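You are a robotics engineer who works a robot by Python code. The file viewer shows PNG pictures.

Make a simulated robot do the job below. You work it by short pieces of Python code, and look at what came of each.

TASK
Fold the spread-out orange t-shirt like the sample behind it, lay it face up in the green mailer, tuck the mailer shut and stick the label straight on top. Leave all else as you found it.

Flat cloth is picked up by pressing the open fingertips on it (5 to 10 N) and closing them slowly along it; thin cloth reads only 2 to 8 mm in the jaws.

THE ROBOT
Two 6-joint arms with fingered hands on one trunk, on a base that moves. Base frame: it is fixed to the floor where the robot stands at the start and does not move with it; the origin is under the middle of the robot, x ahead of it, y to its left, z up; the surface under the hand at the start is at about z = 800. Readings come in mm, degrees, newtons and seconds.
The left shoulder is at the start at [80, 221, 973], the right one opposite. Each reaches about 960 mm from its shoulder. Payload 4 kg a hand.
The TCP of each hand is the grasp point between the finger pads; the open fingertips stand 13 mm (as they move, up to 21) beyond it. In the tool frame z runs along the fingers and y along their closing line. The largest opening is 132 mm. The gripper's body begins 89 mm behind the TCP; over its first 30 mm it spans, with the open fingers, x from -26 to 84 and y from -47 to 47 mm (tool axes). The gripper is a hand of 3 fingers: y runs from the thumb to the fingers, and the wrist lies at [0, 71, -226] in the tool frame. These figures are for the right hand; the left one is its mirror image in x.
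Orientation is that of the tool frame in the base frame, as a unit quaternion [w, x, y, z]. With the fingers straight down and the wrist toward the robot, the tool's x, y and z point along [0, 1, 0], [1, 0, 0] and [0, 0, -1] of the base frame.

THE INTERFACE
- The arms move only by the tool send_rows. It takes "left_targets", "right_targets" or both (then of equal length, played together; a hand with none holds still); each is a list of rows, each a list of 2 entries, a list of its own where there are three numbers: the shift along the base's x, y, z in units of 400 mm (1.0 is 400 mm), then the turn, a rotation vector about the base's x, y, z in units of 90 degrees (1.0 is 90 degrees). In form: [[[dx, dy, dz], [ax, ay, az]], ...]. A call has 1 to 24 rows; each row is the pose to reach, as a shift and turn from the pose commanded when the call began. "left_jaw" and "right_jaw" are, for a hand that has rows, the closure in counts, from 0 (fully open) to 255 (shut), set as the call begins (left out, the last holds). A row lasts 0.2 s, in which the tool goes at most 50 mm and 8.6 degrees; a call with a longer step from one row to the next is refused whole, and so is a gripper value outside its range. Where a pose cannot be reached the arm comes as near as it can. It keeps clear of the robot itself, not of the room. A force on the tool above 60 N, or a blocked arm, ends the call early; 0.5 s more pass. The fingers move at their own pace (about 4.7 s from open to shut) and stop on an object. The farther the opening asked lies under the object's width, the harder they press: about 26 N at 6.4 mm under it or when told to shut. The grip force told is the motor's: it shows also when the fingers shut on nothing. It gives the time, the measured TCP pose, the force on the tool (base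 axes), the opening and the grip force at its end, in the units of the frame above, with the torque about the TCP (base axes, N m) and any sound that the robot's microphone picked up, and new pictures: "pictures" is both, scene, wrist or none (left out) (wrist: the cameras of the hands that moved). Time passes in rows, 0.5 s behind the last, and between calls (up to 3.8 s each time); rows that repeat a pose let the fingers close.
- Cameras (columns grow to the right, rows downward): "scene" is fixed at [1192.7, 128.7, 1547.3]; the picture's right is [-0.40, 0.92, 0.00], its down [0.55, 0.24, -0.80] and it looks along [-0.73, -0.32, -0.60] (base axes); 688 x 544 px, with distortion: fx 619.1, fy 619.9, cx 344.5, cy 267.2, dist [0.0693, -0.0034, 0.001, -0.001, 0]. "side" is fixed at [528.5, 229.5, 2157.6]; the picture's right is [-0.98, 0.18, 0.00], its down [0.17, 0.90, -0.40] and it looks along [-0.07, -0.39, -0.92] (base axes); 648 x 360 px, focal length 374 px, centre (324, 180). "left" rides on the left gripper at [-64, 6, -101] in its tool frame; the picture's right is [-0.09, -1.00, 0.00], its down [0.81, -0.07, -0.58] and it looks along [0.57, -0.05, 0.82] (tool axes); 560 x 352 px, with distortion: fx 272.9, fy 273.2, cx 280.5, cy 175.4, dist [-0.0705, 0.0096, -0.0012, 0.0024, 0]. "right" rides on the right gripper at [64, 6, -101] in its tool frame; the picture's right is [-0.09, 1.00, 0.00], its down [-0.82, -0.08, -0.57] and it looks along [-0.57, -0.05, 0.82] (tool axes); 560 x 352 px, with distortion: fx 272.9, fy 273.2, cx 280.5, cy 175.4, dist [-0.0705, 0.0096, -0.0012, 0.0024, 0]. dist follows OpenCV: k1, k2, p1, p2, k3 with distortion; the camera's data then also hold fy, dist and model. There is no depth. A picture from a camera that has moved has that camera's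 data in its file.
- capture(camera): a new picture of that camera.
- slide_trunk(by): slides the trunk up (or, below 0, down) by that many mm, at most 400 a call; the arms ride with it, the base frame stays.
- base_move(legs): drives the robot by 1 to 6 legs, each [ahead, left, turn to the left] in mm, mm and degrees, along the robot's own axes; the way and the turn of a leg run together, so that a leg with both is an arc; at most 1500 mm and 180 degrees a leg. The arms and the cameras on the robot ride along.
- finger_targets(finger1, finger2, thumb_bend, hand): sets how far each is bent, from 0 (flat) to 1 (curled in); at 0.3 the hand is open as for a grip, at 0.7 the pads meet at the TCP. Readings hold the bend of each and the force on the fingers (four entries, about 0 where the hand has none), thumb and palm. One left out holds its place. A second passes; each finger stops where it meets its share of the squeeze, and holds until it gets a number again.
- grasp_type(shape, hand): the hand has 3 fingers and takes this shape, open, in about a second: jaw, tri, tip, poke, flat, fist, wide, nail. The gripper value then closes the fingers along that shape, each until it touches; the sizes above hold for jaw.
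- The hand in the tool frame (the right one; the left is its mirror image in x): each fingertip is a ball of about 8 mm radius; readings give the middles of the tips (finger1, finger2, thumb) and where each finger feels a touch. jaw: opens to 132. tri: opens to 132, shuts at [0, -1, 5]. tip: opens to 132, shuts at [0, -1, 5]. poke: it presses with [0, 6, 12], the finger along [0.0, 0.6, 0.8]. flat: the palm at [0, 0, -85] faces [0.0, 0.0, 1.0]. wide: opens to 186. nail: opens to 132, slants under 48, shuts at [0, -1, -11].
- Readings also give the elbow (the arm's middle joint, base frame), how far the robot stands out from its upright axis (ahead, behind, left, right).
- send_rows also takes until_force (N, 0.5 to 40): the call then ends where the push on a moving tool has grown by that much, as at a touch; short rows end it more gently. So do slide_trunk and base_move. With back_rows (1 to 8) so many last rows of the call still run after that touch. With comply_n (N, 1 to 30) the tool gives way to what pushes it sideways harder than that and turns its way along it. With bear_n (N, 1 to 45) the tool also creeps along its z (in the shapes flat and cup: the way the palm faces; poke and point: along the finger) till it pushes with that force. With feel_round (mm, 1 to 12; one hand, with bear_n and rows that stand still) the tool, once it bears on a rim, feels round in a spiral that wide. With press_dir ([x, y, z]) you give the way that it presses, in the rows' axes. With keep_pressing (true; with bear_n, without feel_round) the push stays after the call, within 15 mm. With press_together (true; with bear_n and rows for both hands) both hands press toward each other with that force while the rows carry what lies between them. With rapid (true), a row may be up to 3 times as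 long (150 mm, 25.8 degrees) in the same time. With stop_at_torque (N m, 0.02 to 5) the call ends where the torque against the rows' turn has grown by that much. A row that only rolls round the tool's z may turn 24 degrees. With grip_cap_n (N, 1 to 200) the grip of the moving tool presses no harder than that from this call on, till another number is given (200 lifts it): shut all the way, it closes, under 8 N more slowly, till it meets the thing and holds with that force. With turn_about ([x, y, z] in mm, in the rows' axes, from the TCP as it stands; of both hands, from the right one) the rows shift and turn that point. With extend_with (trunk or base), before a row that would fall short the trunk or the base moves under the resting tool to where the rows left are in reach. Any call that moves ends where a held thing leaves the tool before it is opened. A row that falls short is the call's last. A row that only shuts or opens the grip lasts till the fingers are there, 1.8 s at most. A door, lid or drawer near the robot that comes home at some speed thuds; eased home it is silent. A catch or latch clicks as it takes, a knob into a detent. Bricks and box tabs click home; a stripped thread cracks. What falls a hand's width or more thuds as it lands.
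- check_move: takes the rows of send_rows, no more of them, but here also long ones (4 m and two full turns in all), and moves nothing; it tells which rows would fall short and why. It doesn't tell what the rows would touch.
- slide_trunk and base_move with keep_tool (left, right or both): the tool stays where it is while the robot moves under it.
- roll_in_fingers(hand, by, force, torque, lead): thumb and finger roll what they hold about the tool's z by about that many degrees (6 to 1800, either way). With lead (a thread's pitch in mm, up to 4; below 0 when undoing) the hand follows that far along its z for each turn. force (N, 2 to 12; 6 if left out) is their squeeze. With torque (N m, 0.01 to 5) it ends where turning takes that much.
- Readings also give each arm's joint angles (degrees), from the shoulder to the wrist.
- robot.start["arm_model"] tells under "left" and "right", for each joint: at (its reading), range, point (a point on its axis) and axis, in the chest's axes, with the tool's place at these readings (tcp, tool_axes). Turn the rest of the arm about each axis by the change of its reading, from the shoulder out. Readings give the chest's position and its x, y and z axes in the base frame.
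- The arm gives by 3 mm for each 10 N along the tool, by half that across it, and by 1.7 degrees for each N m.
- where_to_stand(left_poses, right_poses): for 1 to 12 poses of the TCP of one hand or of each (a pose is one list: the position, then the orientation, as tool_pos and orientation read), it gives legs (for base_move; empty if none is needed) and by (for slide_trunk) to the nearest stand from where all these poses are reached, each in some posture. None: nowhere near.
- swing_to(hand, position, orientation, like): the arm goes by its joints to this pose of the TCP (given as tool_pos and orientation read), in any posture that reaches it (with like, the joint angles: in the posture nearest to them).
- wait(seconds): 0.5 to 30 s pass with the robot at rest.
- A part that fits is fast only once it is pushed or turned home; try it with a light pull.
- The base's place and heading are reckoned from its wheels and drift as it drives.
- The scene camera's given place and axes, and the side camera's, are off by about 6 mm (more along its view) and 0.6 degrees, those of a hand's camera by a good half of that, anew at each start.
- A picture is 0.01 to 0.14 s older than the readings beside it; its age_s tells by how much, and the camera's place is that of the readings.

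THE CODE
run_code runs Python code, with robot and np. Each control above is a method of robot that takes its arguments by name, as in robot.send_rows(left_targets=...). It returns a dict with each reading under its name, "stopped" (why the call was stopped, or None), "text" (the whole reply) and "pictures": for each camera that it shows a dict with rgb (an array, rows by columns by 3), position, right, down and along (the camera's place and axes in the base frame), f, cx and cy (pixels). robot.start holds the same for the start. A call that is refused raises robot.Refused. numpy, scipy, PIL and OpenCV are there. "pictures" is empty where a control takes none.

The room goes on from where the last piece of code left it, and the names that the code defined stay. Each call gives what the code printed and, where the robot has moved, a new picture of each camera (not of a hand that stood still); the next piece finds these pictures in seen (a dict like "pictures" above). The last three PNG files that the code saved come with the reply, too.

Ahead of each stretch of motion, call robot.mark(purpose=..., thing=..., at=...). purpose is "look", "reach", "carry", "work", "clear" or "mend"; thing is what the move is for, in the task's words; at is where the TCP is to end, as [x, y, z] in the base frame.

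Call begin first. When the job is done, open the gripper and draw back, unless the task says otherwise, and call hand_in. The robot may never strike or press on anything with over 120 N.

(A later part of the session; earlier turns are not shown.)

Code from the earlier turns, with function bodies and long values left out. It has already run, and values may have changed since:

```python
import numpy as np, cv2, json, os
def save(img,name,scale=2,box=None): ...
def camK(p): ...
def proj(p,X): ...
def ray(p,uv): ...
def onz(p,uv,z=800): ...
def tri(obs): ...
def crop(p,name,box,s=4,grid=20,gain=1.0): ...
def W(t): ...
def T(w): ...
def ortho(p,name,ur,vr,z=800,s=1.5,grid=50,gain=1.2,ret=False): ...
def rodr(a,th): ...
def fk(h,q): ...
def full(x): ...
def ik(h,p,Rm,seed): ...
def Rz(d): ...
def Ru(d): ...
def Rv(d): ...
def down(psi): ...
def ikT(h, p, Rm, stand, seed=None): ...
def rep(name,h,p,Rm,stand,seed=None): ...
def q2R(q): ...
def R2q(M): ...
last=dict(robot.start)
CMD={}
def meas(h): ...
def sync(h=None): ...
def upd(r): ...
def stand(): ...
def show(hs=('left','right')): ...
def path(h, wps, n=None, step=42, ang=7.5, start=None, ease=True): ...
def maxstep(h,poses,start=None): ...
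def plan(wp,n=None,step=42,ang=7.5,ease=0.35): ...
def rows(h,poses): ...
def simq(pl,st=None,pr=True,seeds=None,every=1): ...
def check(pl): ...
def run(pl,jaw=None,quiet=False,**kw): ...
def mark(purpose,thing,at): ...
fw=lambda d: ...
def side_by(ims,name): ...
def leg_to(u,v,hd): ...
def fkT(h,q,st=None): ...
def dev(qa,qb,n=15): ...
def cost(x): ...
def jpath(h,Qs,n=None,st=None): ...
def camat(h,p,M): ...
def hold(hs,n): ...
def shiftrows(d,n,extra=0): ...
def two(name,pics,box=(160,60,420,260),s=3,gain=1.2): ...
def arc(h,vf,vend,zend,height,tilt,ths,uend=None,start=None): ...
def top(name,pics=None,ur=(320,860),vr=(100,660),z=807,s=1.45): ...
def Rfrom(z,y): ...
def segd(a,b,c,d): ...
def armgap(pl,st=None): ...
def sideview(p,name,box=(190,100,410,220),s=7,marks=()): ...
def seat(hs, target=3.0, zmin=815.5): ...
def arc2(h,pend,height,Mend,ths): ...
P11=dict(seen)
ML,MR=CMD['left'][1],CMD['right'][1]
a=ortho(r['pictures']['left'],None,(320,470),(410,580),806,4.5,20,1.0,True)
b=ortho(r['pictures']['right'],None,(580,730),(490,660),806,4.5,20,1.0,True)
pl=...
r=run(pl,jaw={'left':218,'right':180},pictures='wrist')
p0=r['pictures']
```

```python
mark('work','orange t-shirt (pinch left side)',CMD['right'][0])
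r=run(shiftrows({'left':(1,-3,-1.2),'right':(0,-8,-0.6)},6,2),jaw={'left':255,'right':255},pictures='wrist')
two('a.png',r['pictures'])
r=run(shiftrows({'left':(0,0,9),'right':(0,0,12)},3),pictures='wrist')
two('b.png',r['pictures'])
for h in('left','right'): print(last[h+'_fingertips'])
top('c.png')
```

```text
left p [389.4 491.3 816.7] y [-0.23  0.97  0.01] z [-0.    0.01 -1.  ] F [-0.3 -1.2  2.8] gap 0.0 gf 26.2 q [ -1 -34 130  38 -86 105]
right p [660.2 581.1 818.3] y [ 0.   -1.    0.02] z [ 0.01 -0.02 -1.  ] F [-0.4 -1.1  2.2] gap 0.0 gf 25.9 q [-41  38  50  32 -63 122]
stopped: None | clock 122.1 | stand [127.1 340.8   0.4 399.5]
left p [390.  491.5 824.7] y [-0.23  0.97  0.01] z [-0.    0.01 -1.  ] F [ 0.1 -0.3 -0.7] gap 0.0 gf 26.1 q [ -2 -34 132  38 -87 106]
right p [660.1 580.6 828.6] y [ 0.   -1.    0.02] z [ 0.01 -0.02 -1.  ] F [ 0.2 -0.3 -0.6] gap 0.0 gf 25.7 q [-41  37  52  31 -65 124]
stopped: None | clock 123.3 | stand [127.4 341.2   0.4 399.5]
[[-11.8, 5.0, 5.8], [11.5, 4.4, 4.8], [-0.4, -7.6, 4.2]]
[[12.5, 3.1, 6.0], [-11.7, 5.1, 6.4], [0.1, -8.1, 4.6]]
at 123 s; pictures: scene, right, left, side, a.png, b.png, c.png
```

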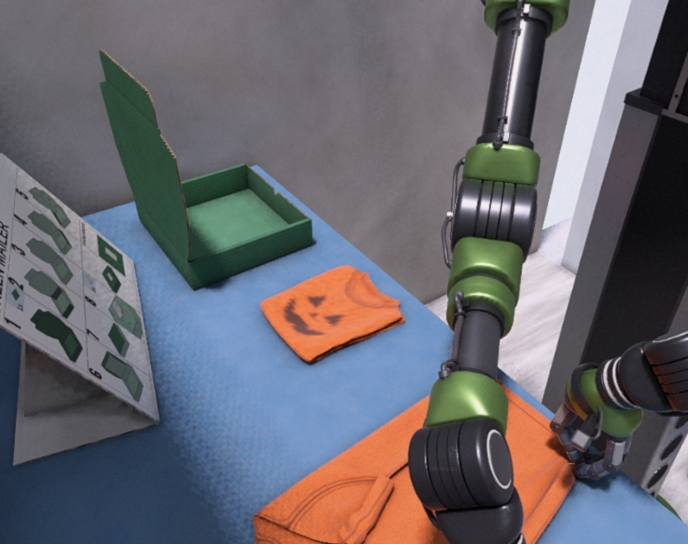

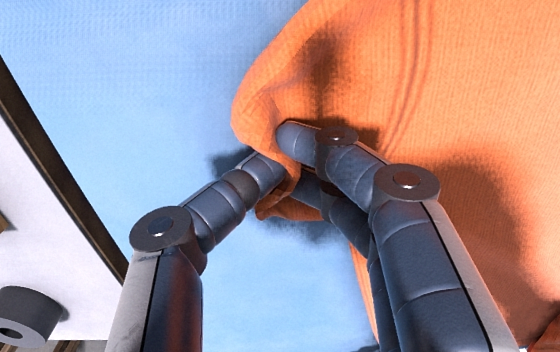

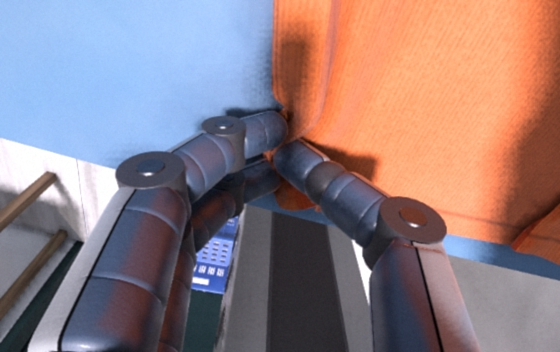

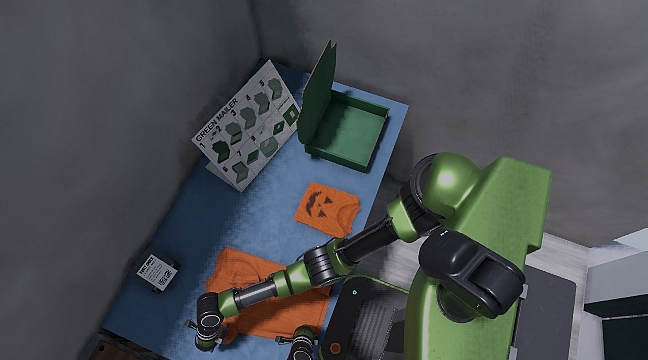

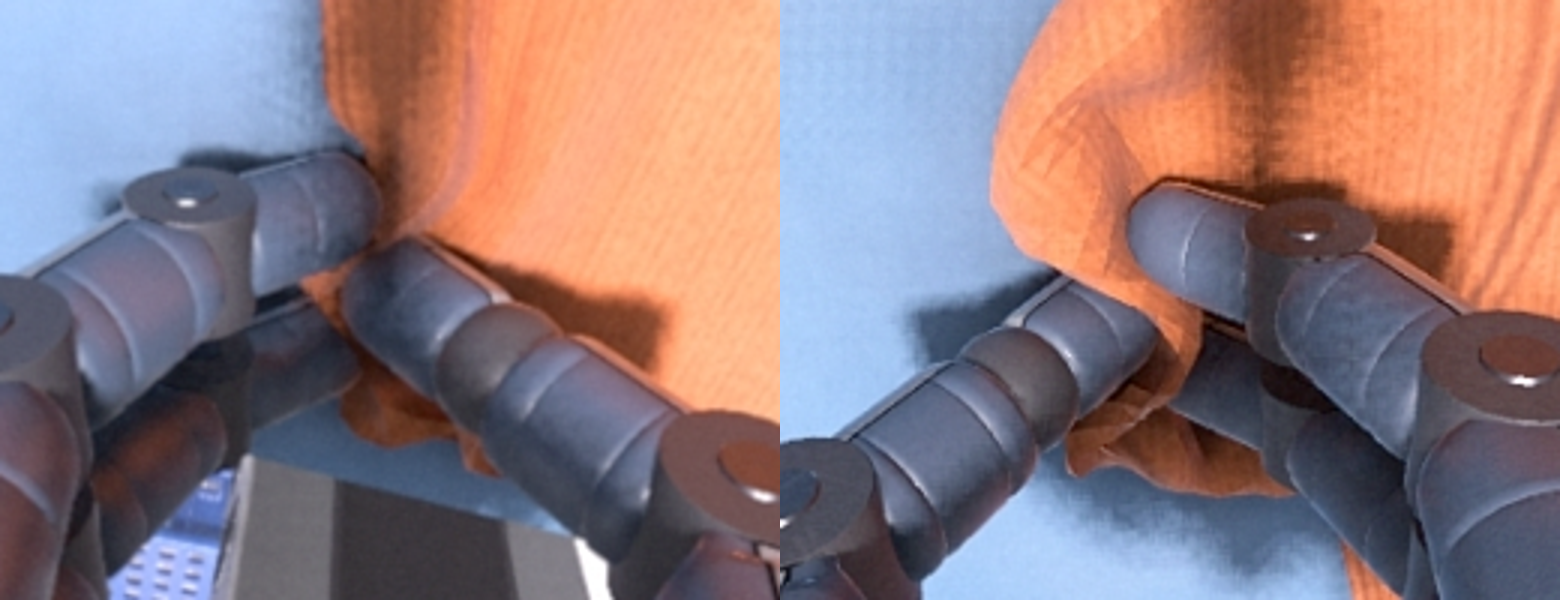

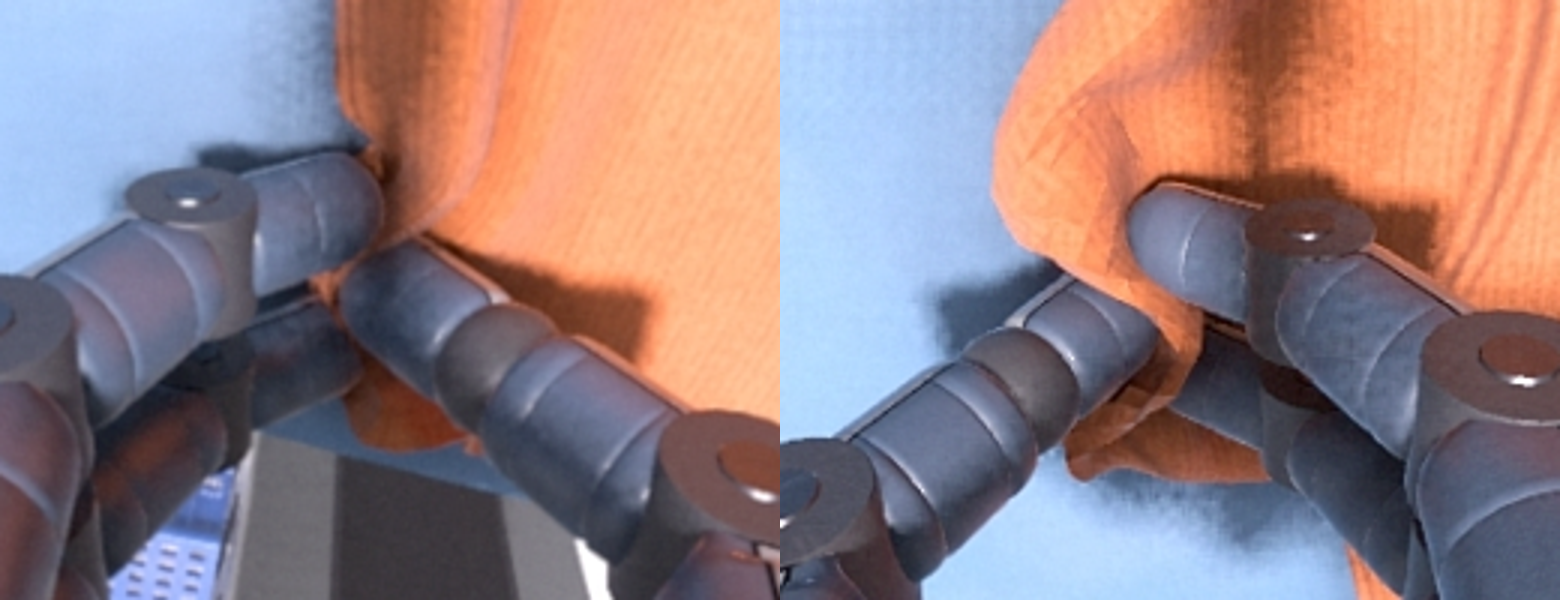

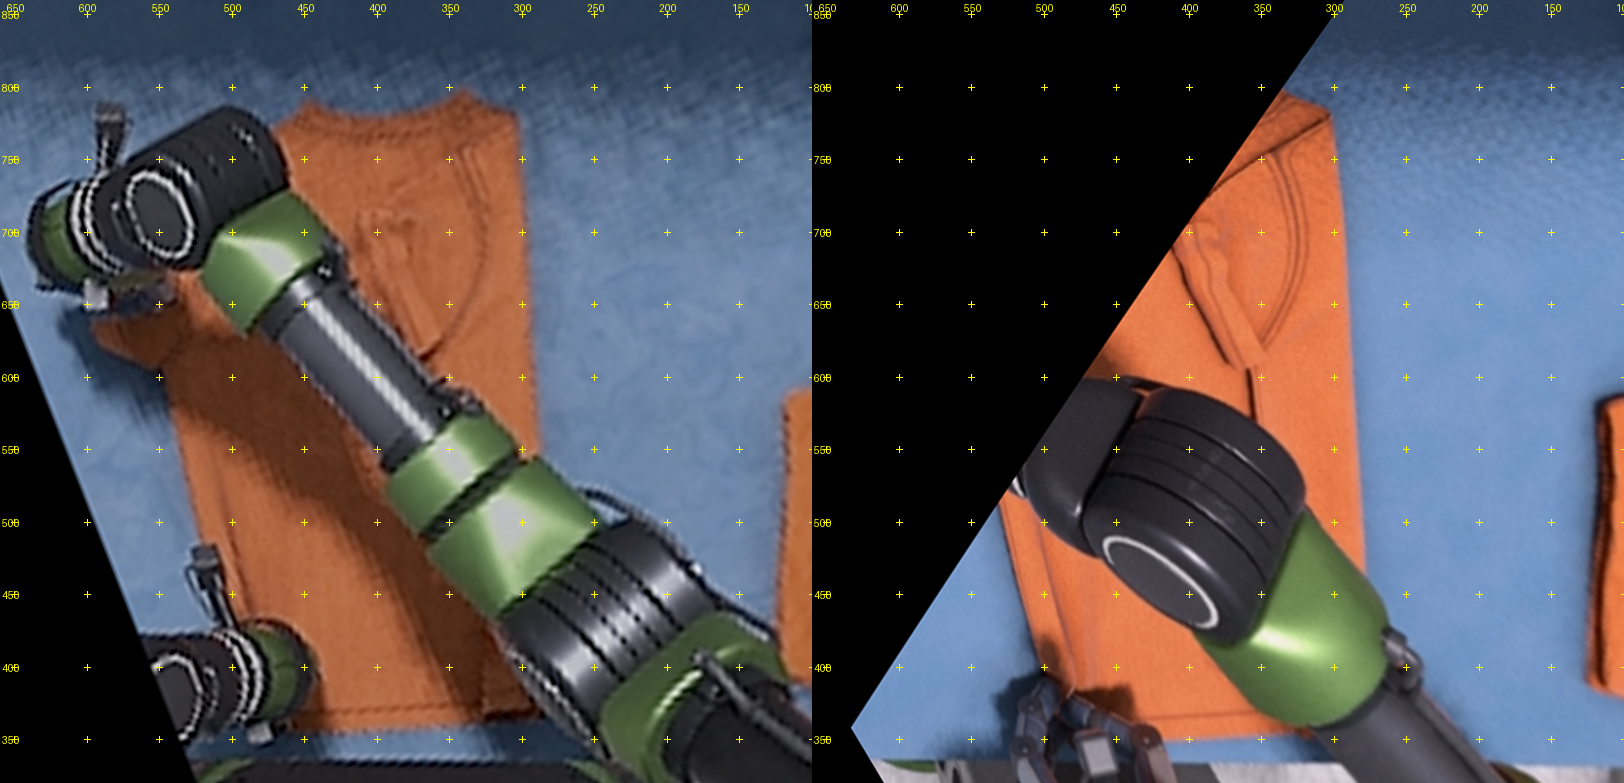

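```python
ths=np.linspace(0,180,19)[1:]
F1={'left':arc2('left',(391,414,829),28,Ru(35)@down(88),ths),'right':arc2('right',(673,388,833),85,Ru(35)@down(-92),ths)}
print([maxstep(h,v) for h,v in F1.items()]); armgap(F1)
mark('work','orange t-shirt (fold left side in)',F1['right'][-1][0])
r=run(F1,pictures='wrist')
top('a.png')
two('b.png',r['pictures'],(0,0,560,352),1.45,1.0)
```

```text
[np.float64(0.24673696199098943), np.float64(0.3461598225901253)]
arm gap [82 80 79 78 78 79 79 80 81 82 83 83 83 82 80 78 76 73] {'left': 'err 0 marg 12 low 999', 'right': 'err 0 marg 35 low 977'}
left p [390.1 413.4 829.5] y [0.03 0.82 0.57] z [ 0.    0.57 -0.82] F [ 0.5 -0.5 -0.3] gap 0.0 gf 26.6 q [ -50  -14  119    4 -102  139]
right p [673.2 386.6 833.3] y [-0.04 -0.82 -0.57] z [ 0.01  0.57 -0.82] F [-0.7  0.2  0.2] gap 0.0 gf 26.4 q [-10  13  76  74 -78  94]
stopped: None | clock 127.4 | stand [127.6 339.7   0.4 399.5]
at 128 s; pictures: scene, right, left, side, a.png, b.png
```

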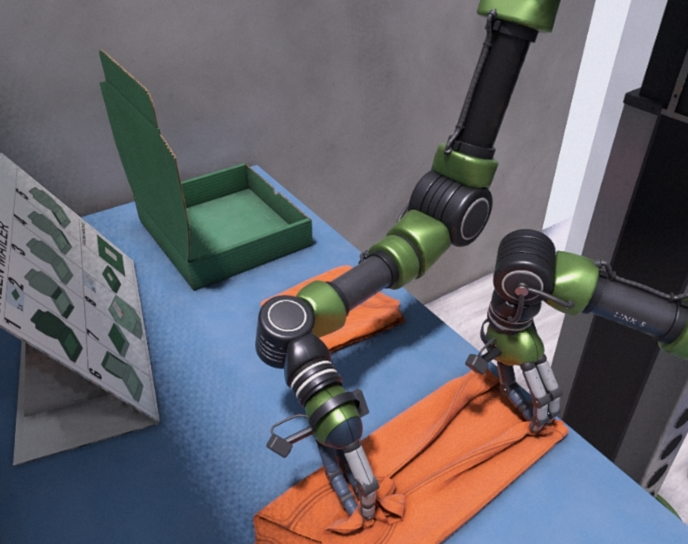

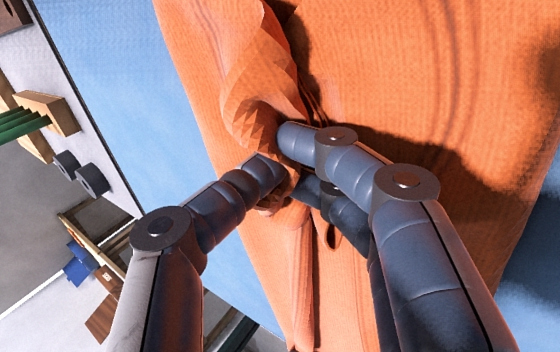

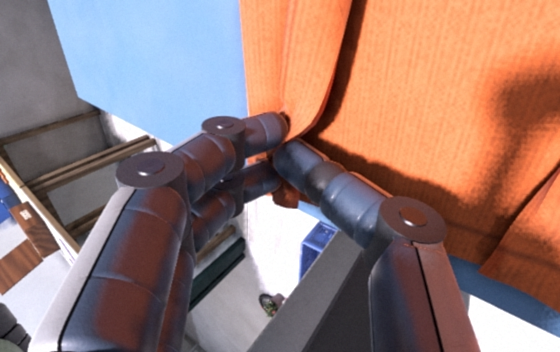

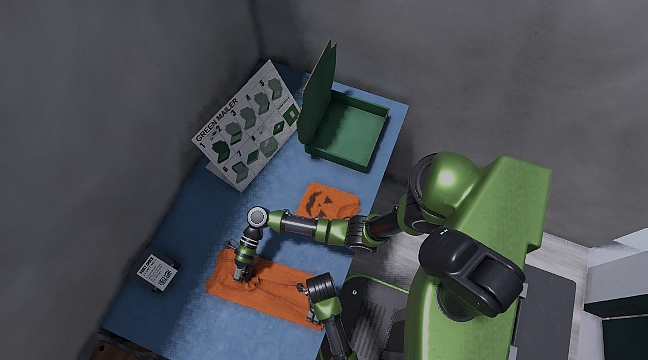

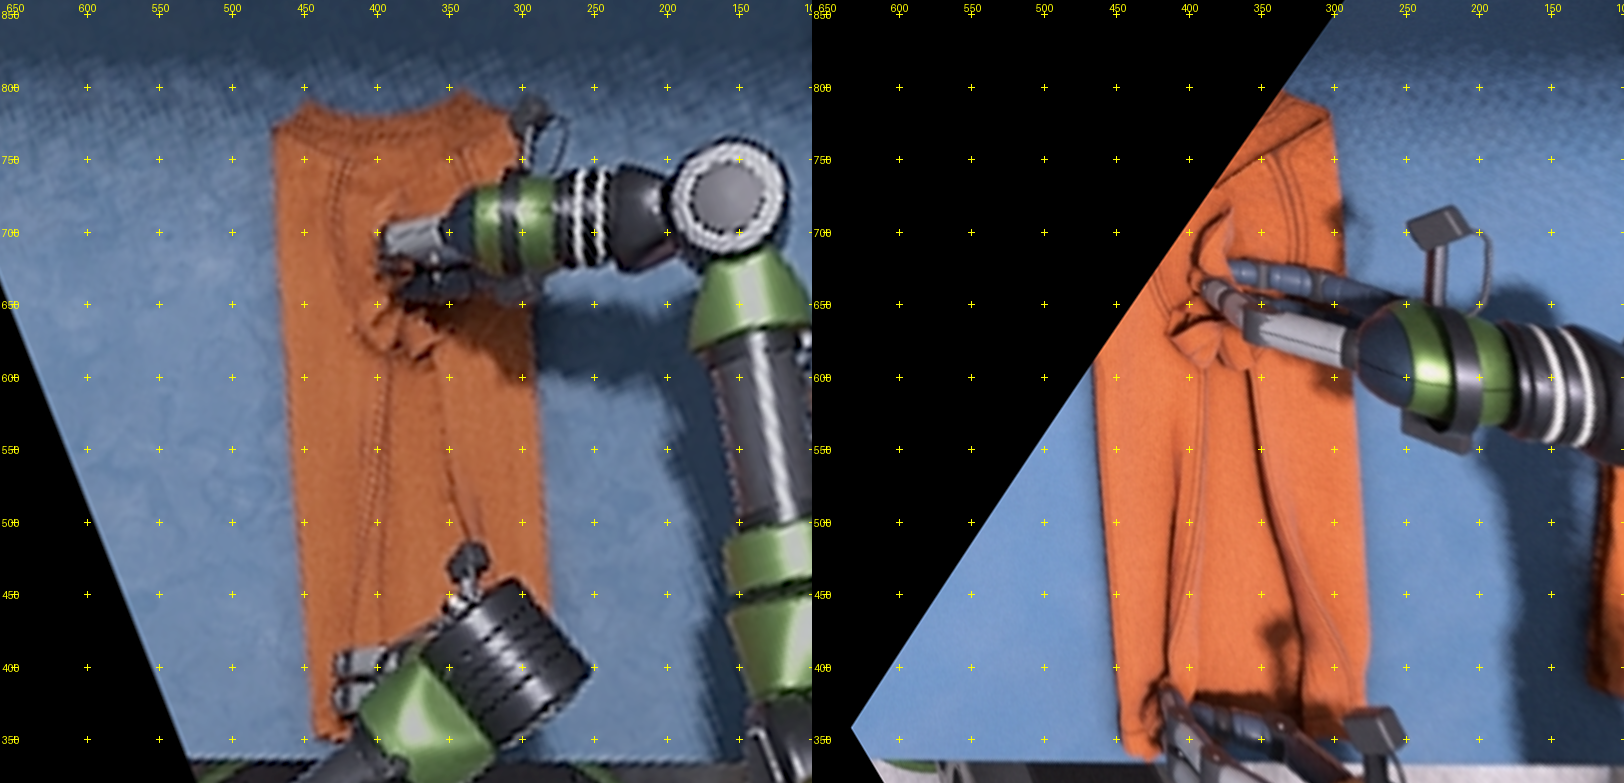

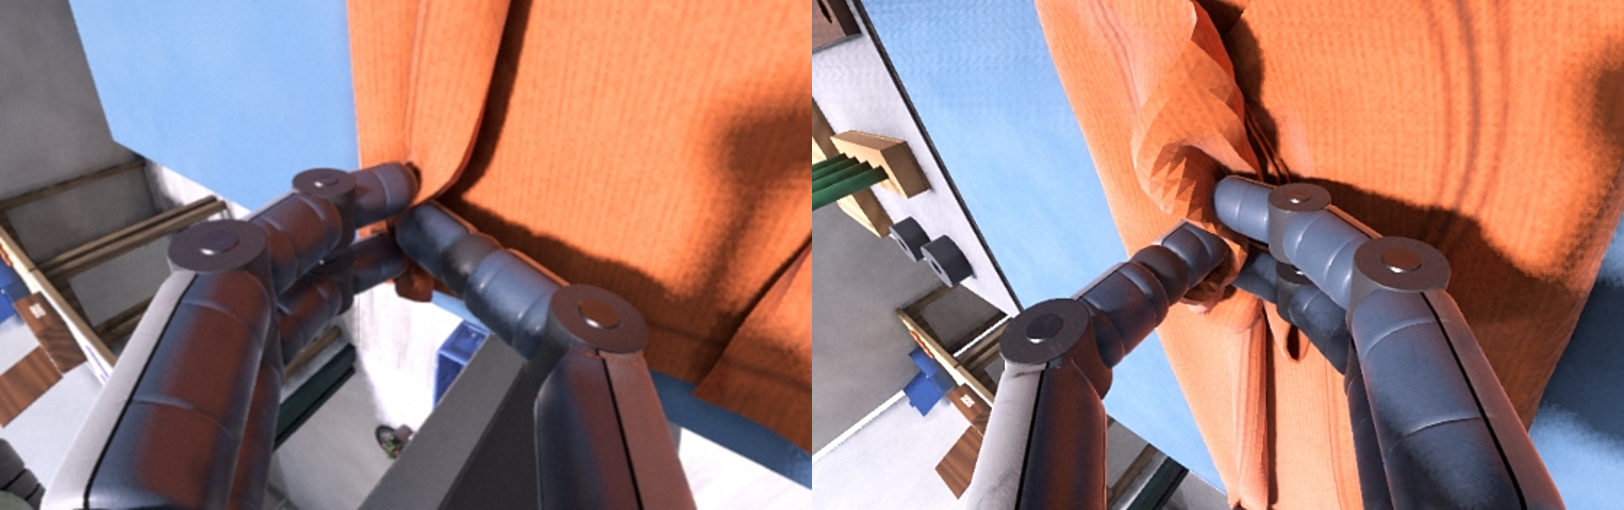

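```python
ML,MR=CMD['left'][1],CMD['right'][1]
r=run(plan({'left':[((391,423,829),ML)],'right':[((674,398,840),MR),((674,404,832),MR)]},n=4),quiet=True)
mark('clear','orange t-shirt (left side)',(680,380,870))
r=run(plan({'left':[((391,421,834),ML)],'right':[((674,401,838),MR)]},n=4,ease=0),jaw={'left':205,'right':205},quiet=True)
pl=plan({'left':[((391,400,858),ML),((470,450,900),Ru(15)@down(90)),((680,455,905),down(95)),((758,450,880),down(100))],
         'right':[((675,379,862),MR),((720,345,890),Ru(12)@down(-92)),((765,332,880),down(-100))]},n=15)
armgap(pl)
mark('reach','orange t-shirt (collar end)',(765,332,880))
r=run(pl,pictures='wrist',jaw=None)
a=ortho(r['pictures']['left'],None,(600,830),(270,510),806,3.2,20,1.0,True)
b=ortho(r['pictures']['right'],None,(600,830),(270,510),806,3.2,20,1.0,True)
side_by([a,b],'a.png')
top('b.png')
```

```text
arm gap [ 63  68  93 124 125 113  98  84  73  57  47  40  35  31  28] {'left': 'err 0 marg 6 low 996', 'right': 'err 0 marg 26 low 991'}
left p [757.9 450.  880.7] y [-0.17  0.98 -0.  ] z [-0.   -0.01 -1.  ] F [ 0.5 -0.3 -0.3] gap 27.3 gf 0.1 q [ -5  26  79  39 -92 111]
right p [764.9 330.8 880.1] y [-0.17 -0.99 -0.  ] z [ 0.  0. -1.] F [-0.3  0.1  0.5] gap 27.6 gf 0.0 q [-14  29  74  36 -85 117]
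stopped: None | clock 138.7 | stand [129.8 340.    0.4 399.5]
at 139 s; pictures: scene, right, left, side, a.png, b.png
```

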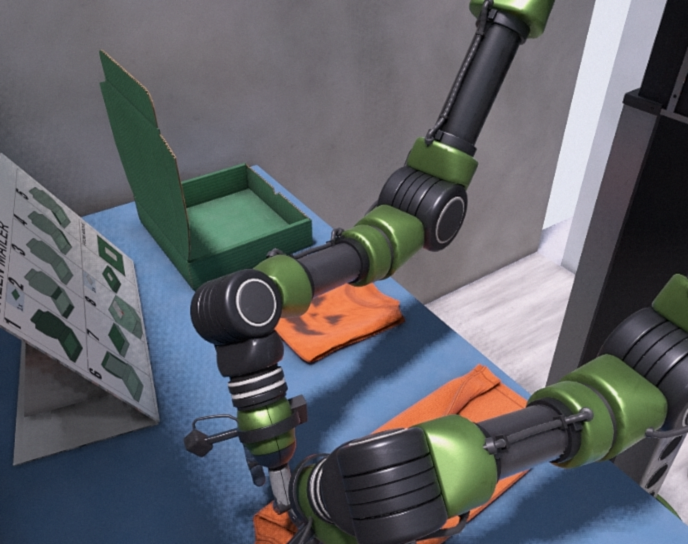

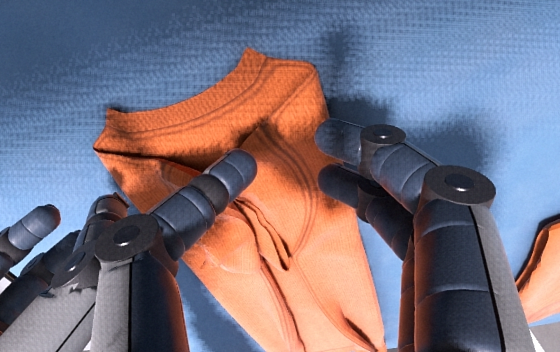

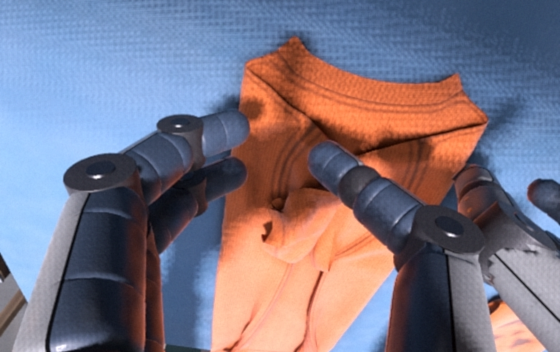

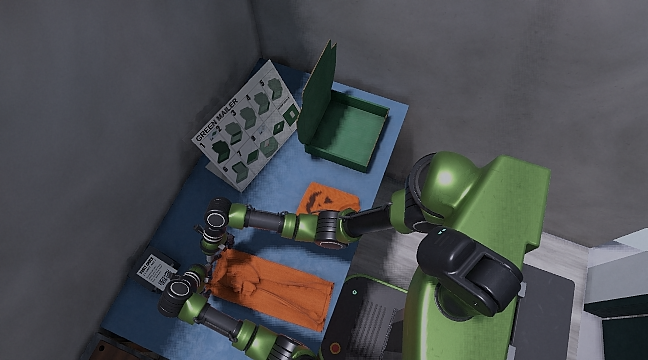

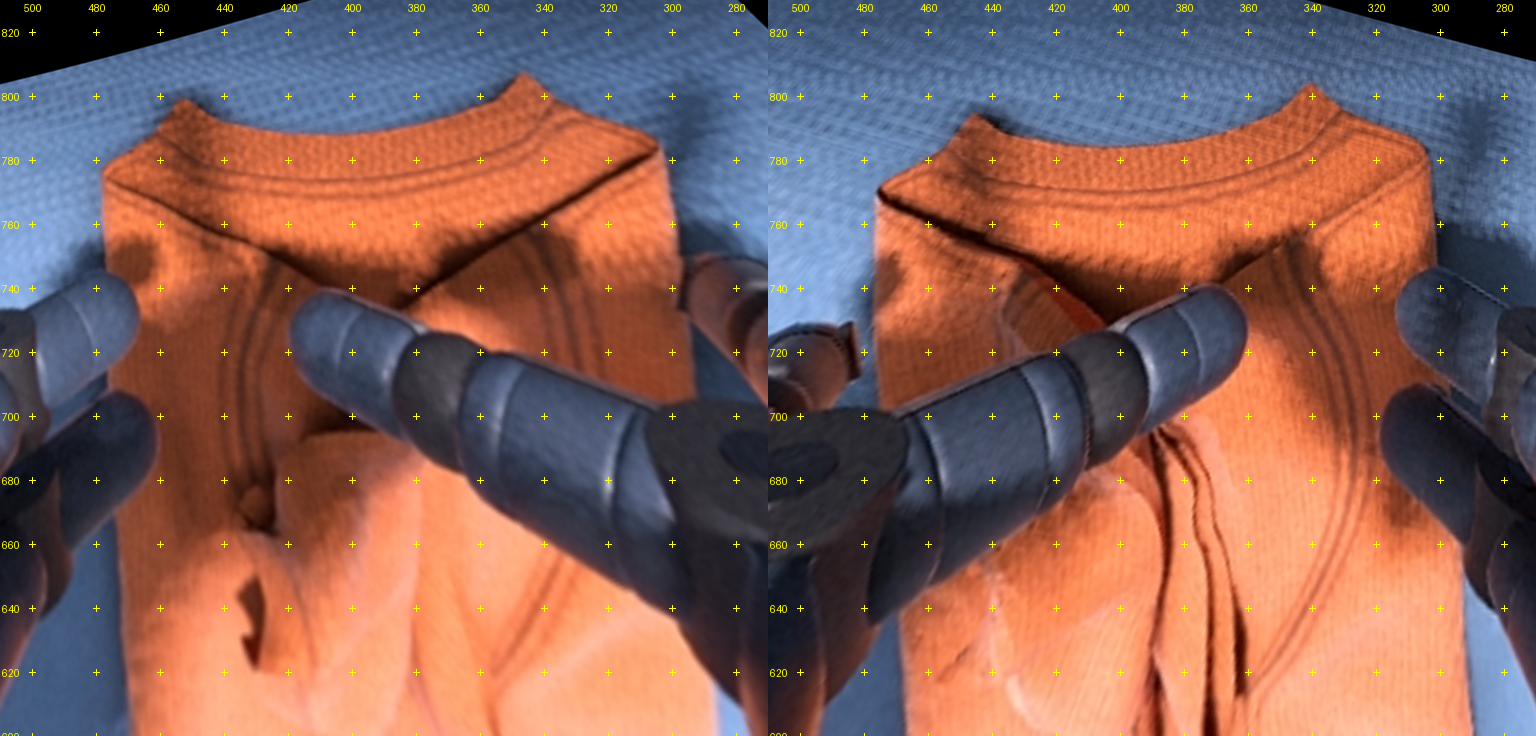

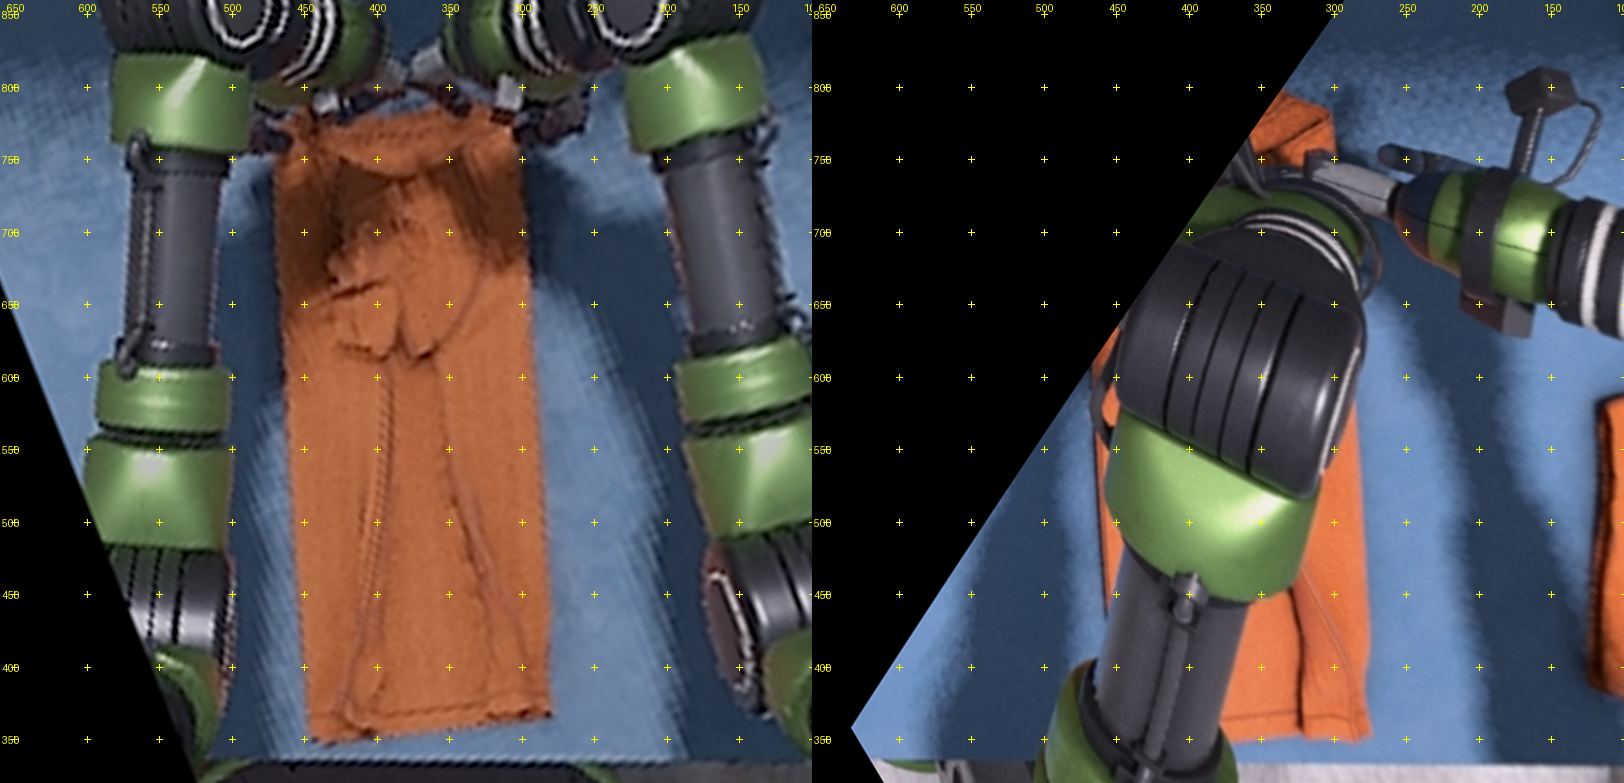

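```python
P12=dict(seen)
crop(P12['left'],'a.png',(200,20,500,352),4,20,1.0)
crop(P12['right'],'b.png',(80,20,400,352),4,20,1.0)
crop(P12['side'],'c.png',(205,240,345,340),10,10,1.0)
```

```text
at 139 s; pictures: a.png, b.png, c.png
```

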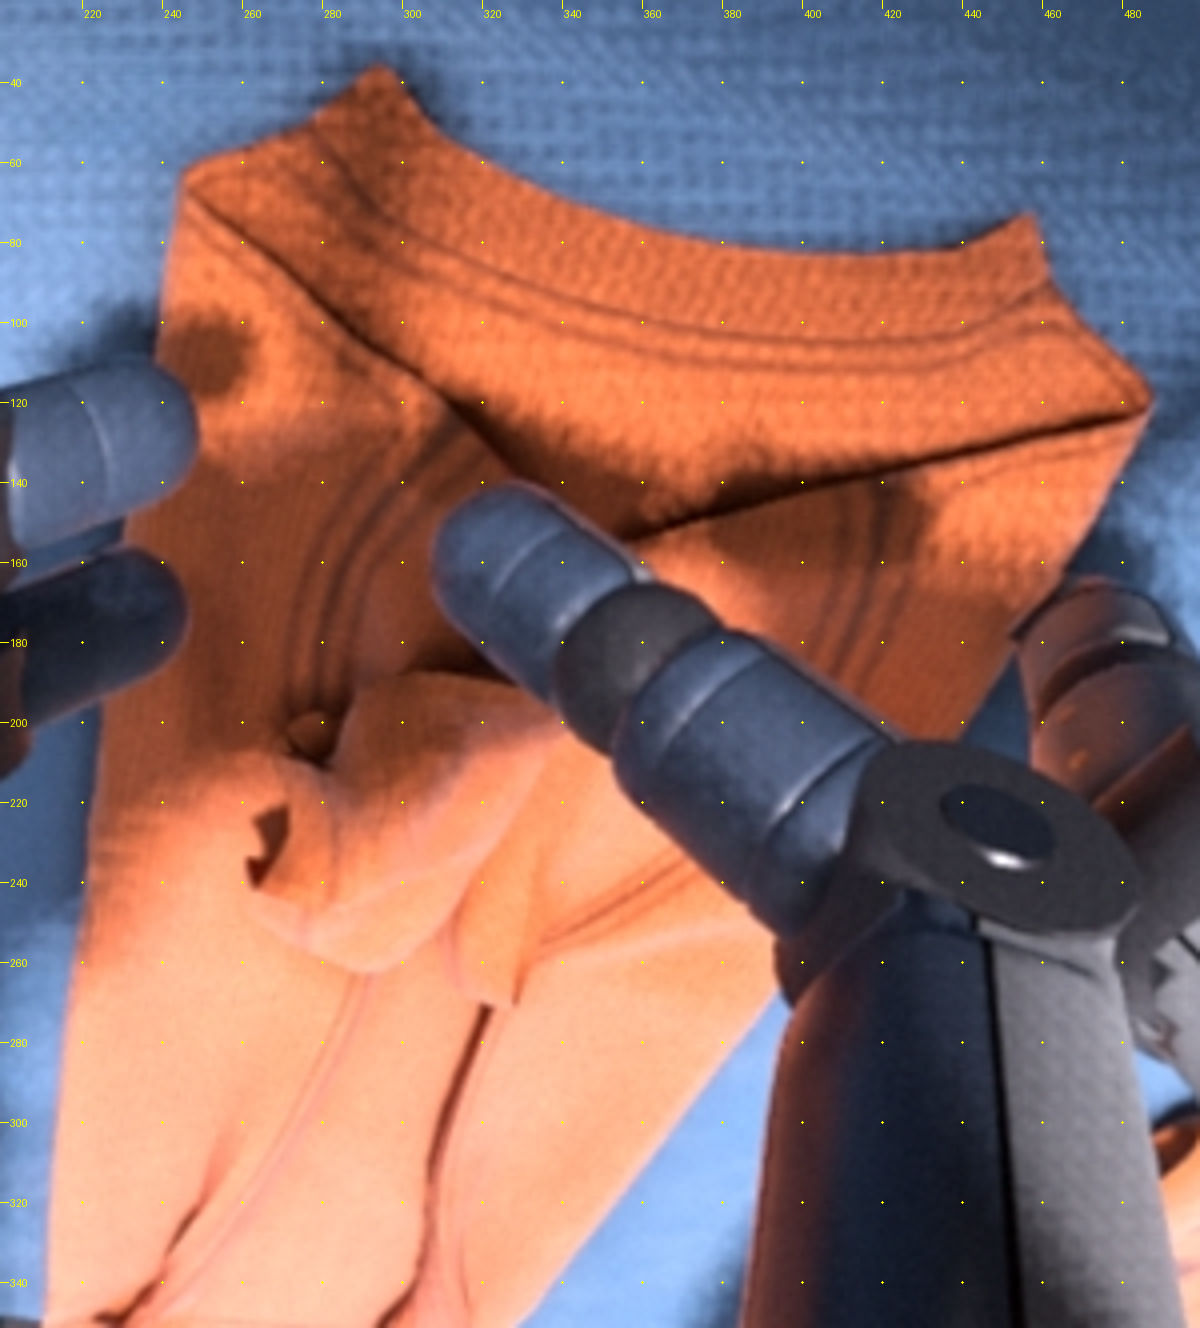

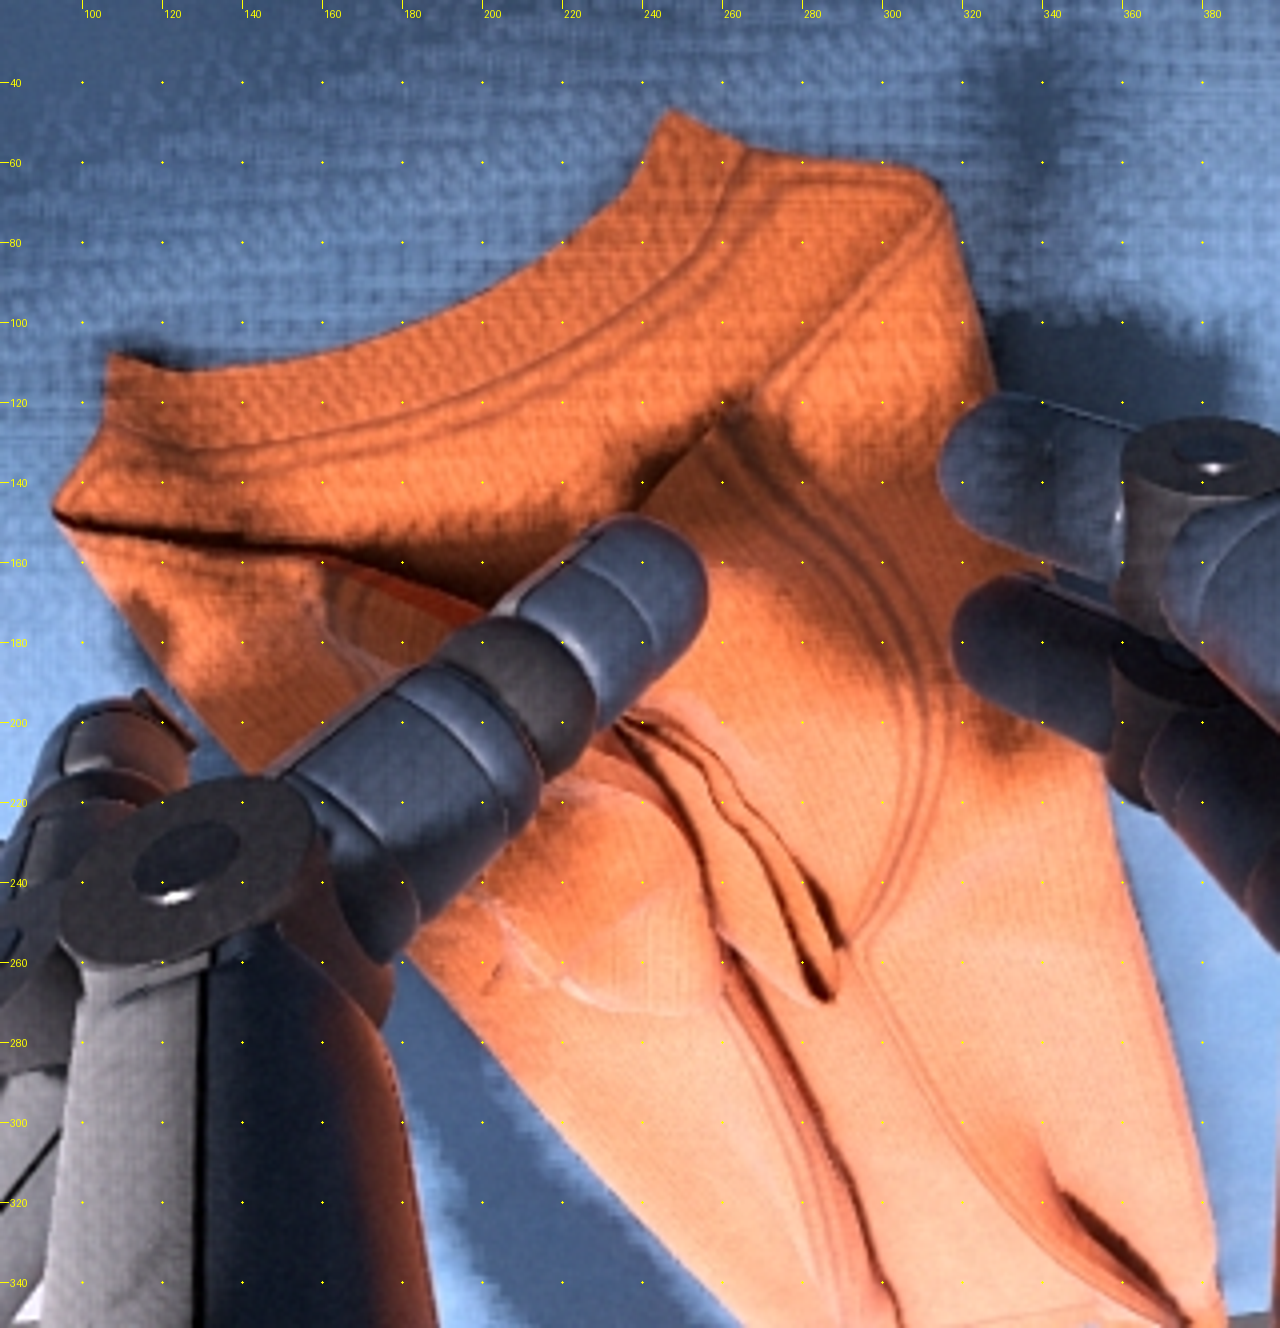

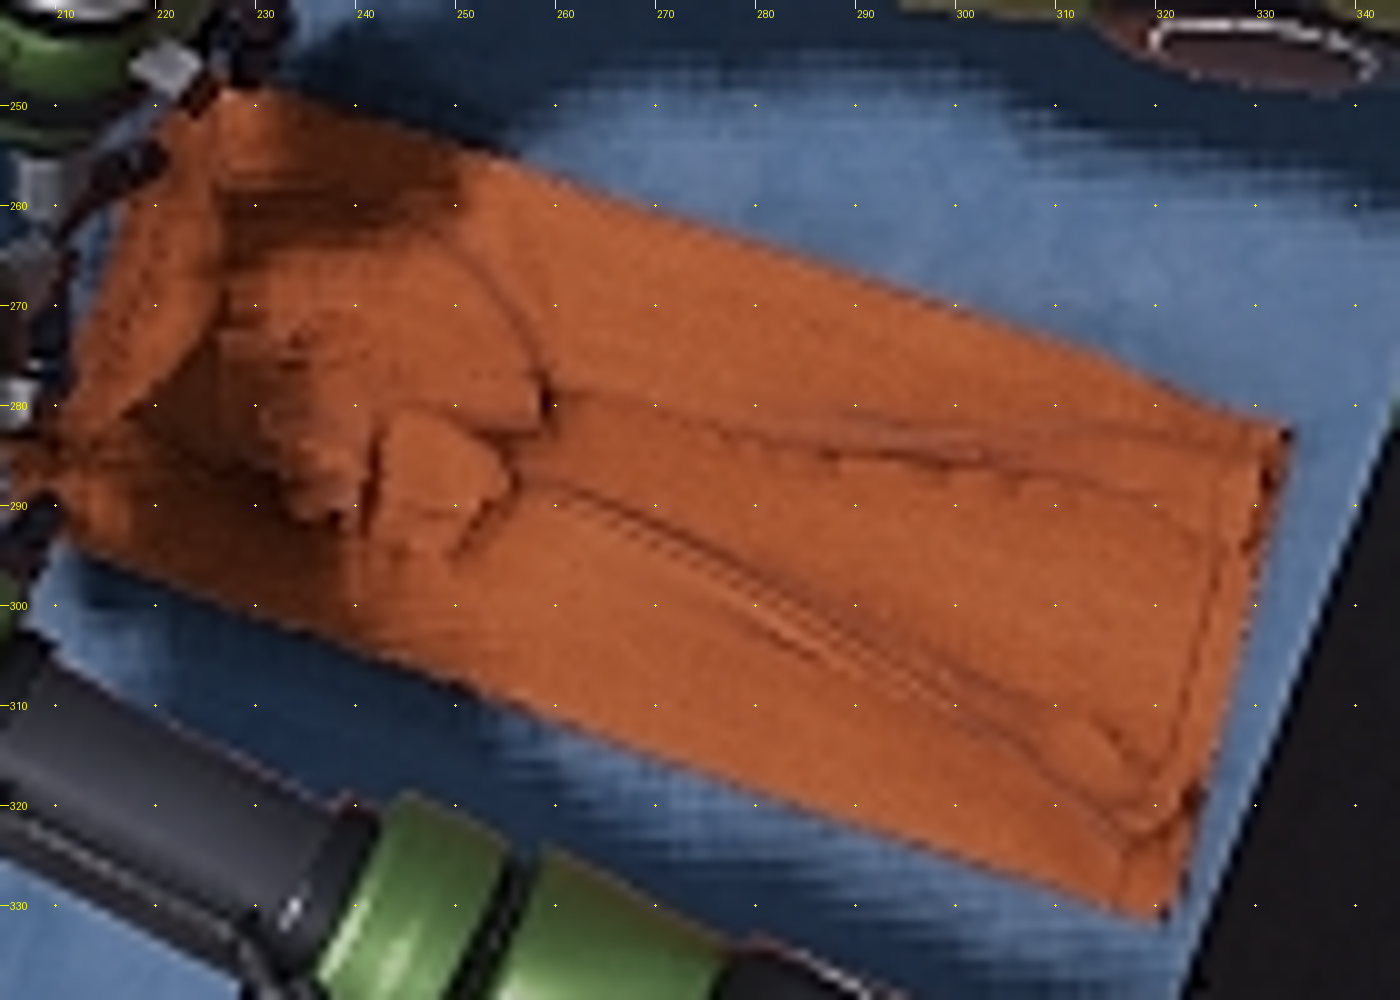

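```python
Lc,Rc2=P12['left'],P12['right']
for k,a,b in[('neckL',(294,35.5),(106.5,107.5)),('neckR',(456.5,72.5),(246.5,46.5)),('shL',(244.5,64),(92.5,147)),('shR',(488,119.5),(315,67)),('slvRlow',(325,270),(286,269)),('moundlow',(293,262),(238,272)),('moundtop',(277,256),(217,266))]:
    X,e=tri([(Lc,a),(Rc2,b)]); print(k,T(X).round(1),e)
# plane sweep for the mound's height
def gray(p,z): 
    im=np.array(ortho(p,None,(600,700),(370,450),z,3,0,1.0,True).convert('L'),np.float32); return im-cv2.GaussianBlur(im,(0,0),8)
ims=[]
for z in(812,822,832):
    ims+= [ortho(Lc,None,(600,700),(370,450),z,3,20,1.0,True),ortho(Rc2,None,(600,700),(370,450),z,3,20,1.0,True)]
side_by(ims,'a.png')
```

```text
neckL [795.9 452.7 797. ] [2.4, 2.4]
neckR [805.3 341.9 798.8] [1.7, 1.7]
shL [772.6 478.6 802.4] [2.3, 2.3]
shR [784.1 304.  806.2] [1.8, 1.8]
slvRlow [612.6 366.2 820.2] [0.3, 0.3]
moundlow [633.4 405.4 832.1] [1.3, 1.3]
moundtop [642.6 421.7 832.5] [3.9, 3.9]
at 139 s; pictures: a.png
```

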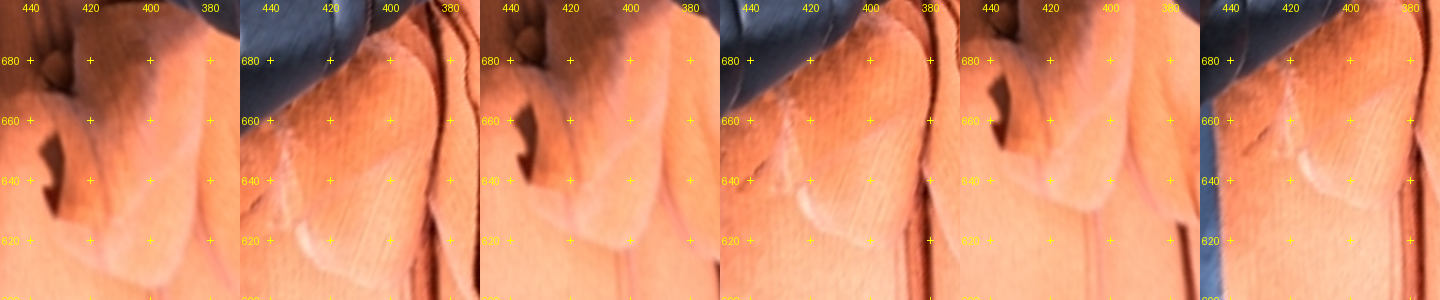

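```python
st2=(-25,340,0.4,399.5)
for nm,p,t in[('top',(492,0,985),-65),('mid',(410,0,925),-85),('end',(372,0,842),-105)]:
    rep(nm,'left',np.array(p)+[0,428,0],Rz(3)@Rv(t)@down(90),st2,[-10,0,90,40,-60,100])
    rep(nm,'right',np.array(p)+[6,314,0],Rz(3)@Rv(t)@down(-90),st2,[-10,0,90,40,-60,100])
F0={h:T(last[h+'_force'])[2] for h in('left','right')}
pl=plan({'left':[((760,456,840),down(94)),((760,457,817),Ru(0.5)@down(93))],'right':[((769,324,840),down(-89)),((769,323,817.2),Ru(-0.5)@down(-87))]},n=7,ease=0.8)
r=run(pl,pictures='wrist')
two('a.png',r['pictures'])
```

```text
Traceback (most recent call last):
  File "code63", line 4, in <module>
    rep(nm,'left',np.array(p)+[0,428,0],Rz(3)@Rv(t)@down(90),st2,[-10,0,90,40,-60,100])
    ~~~^^^^^^^^^^^^^^^^^^^^^^^^^^^^^^^^^^^^^^^^^^^^^^^^^^^^^^^^^^^^^^^^^^^^^^^^^^^^^^^^
  File "code7", line 30, in rep
    q,e,m,pts=ikT(h,p,Rm,stand,seed); print(f'{name:10s}{h[0]} q',q[JI].round().astype(int),'err %.0f marg %.0f'%(e,m),'elb',pts[3].round().astype(int),'wr',pts[5].round().astype(int)); return q
              ~~~^^^^^^^^^^^^^^^^^^^
  File "code7", line 25, in ikT
    q,e,m=ik(h,pc,Rc_,s)
          ~~^^^^^^^^^^^^
  File "code7", line 10, in ik
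    x0=np.clip(np.array(seed,float)[JI],rg[:,0]+.1,rg[:,1]-.1)
               ~~~~~~~~~~~~~~~~~~~~^^^^
IndexError: index 6 is out of bounds for axis 0 with size 6
at 139 s; pictures: none, as the robot has not moved
```

```python
sd=full([-10,0,90,40,-60,100])
for nm,p,t in[('top',(492,0,985),-65),('mid',(410,0,925),-85),('end',(372,0,842),-105)]:
    rep(nm,'left',np.array(p)+[0,428,0],Rz(3)@Rv(t)@down(90),st2,sd)
    rep(nm,'right',np.array(p)+[6,314,0],Rz(3)@Rv(t)@down(-90),st2,sd)
F0={h:T(last[h+'_force'])[2] for h in('left','right')}
pl=plan({'left':[((760,456,840),down(94)),((760,457,817),Ru(0.5)@down(93))],'right':[((769,324,840),down(-89)),((769,323,817.2),Ru(-0.5)@down(-87))]},n=7,ease=0.8)
r=run(pl,pictures='wrist')
two('a.png',r['pictures'])
```

```text
top       l q [-18 -20 129  31 -43  75] err 0 marg 18 elb [ -36  590 1007] wr [ 284  488 1080]
top       r q [-25 -16 126  29 -43  78] err 0 marg 21 elb [  -6   91 1002] wr [ 297  233 1080]
mid       l q [-31 -35 114 131  -9 -39] err 0 marg 31 elb [-104  652 1042] wr [182 487 945]
mid       r q [-38 -30 112 133  -6 -40] err 0 marg 31 elb [ -65   22 1029] wr [195 232 945]
end       l q [-38 -26  79  -1  48  81] err 0 marg 40 elb [ -49  640 1018] wr [151 487 784]
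end       r q [-46 -22  77   3  46  78] err 0 marg 44 elb [ -15   45 1010] wr [164 232 783]
left p [760.3 457.4 817.8] y [-0.06  1.    0.  ] z [-0.  0. -1.] F [-0.  -0.9  0.1] gap 27.3 gf 0.1 q [ -4  27  67  40 -89  98]
right p [769.7 321.7 817.5] y [ 0.05 -1.    0.  ] z [ 0.01 -0.   -1.  ] F [ 0.2 -0.2  1. ] gap 27.6 gf 0.0 q [-13  32  58  39 -84  98]
stopped: None | clock 140.5 | stand [130.1 340.    0.4 399.5]
at 141 s; pictures: scene, right, left, side, a.png
```

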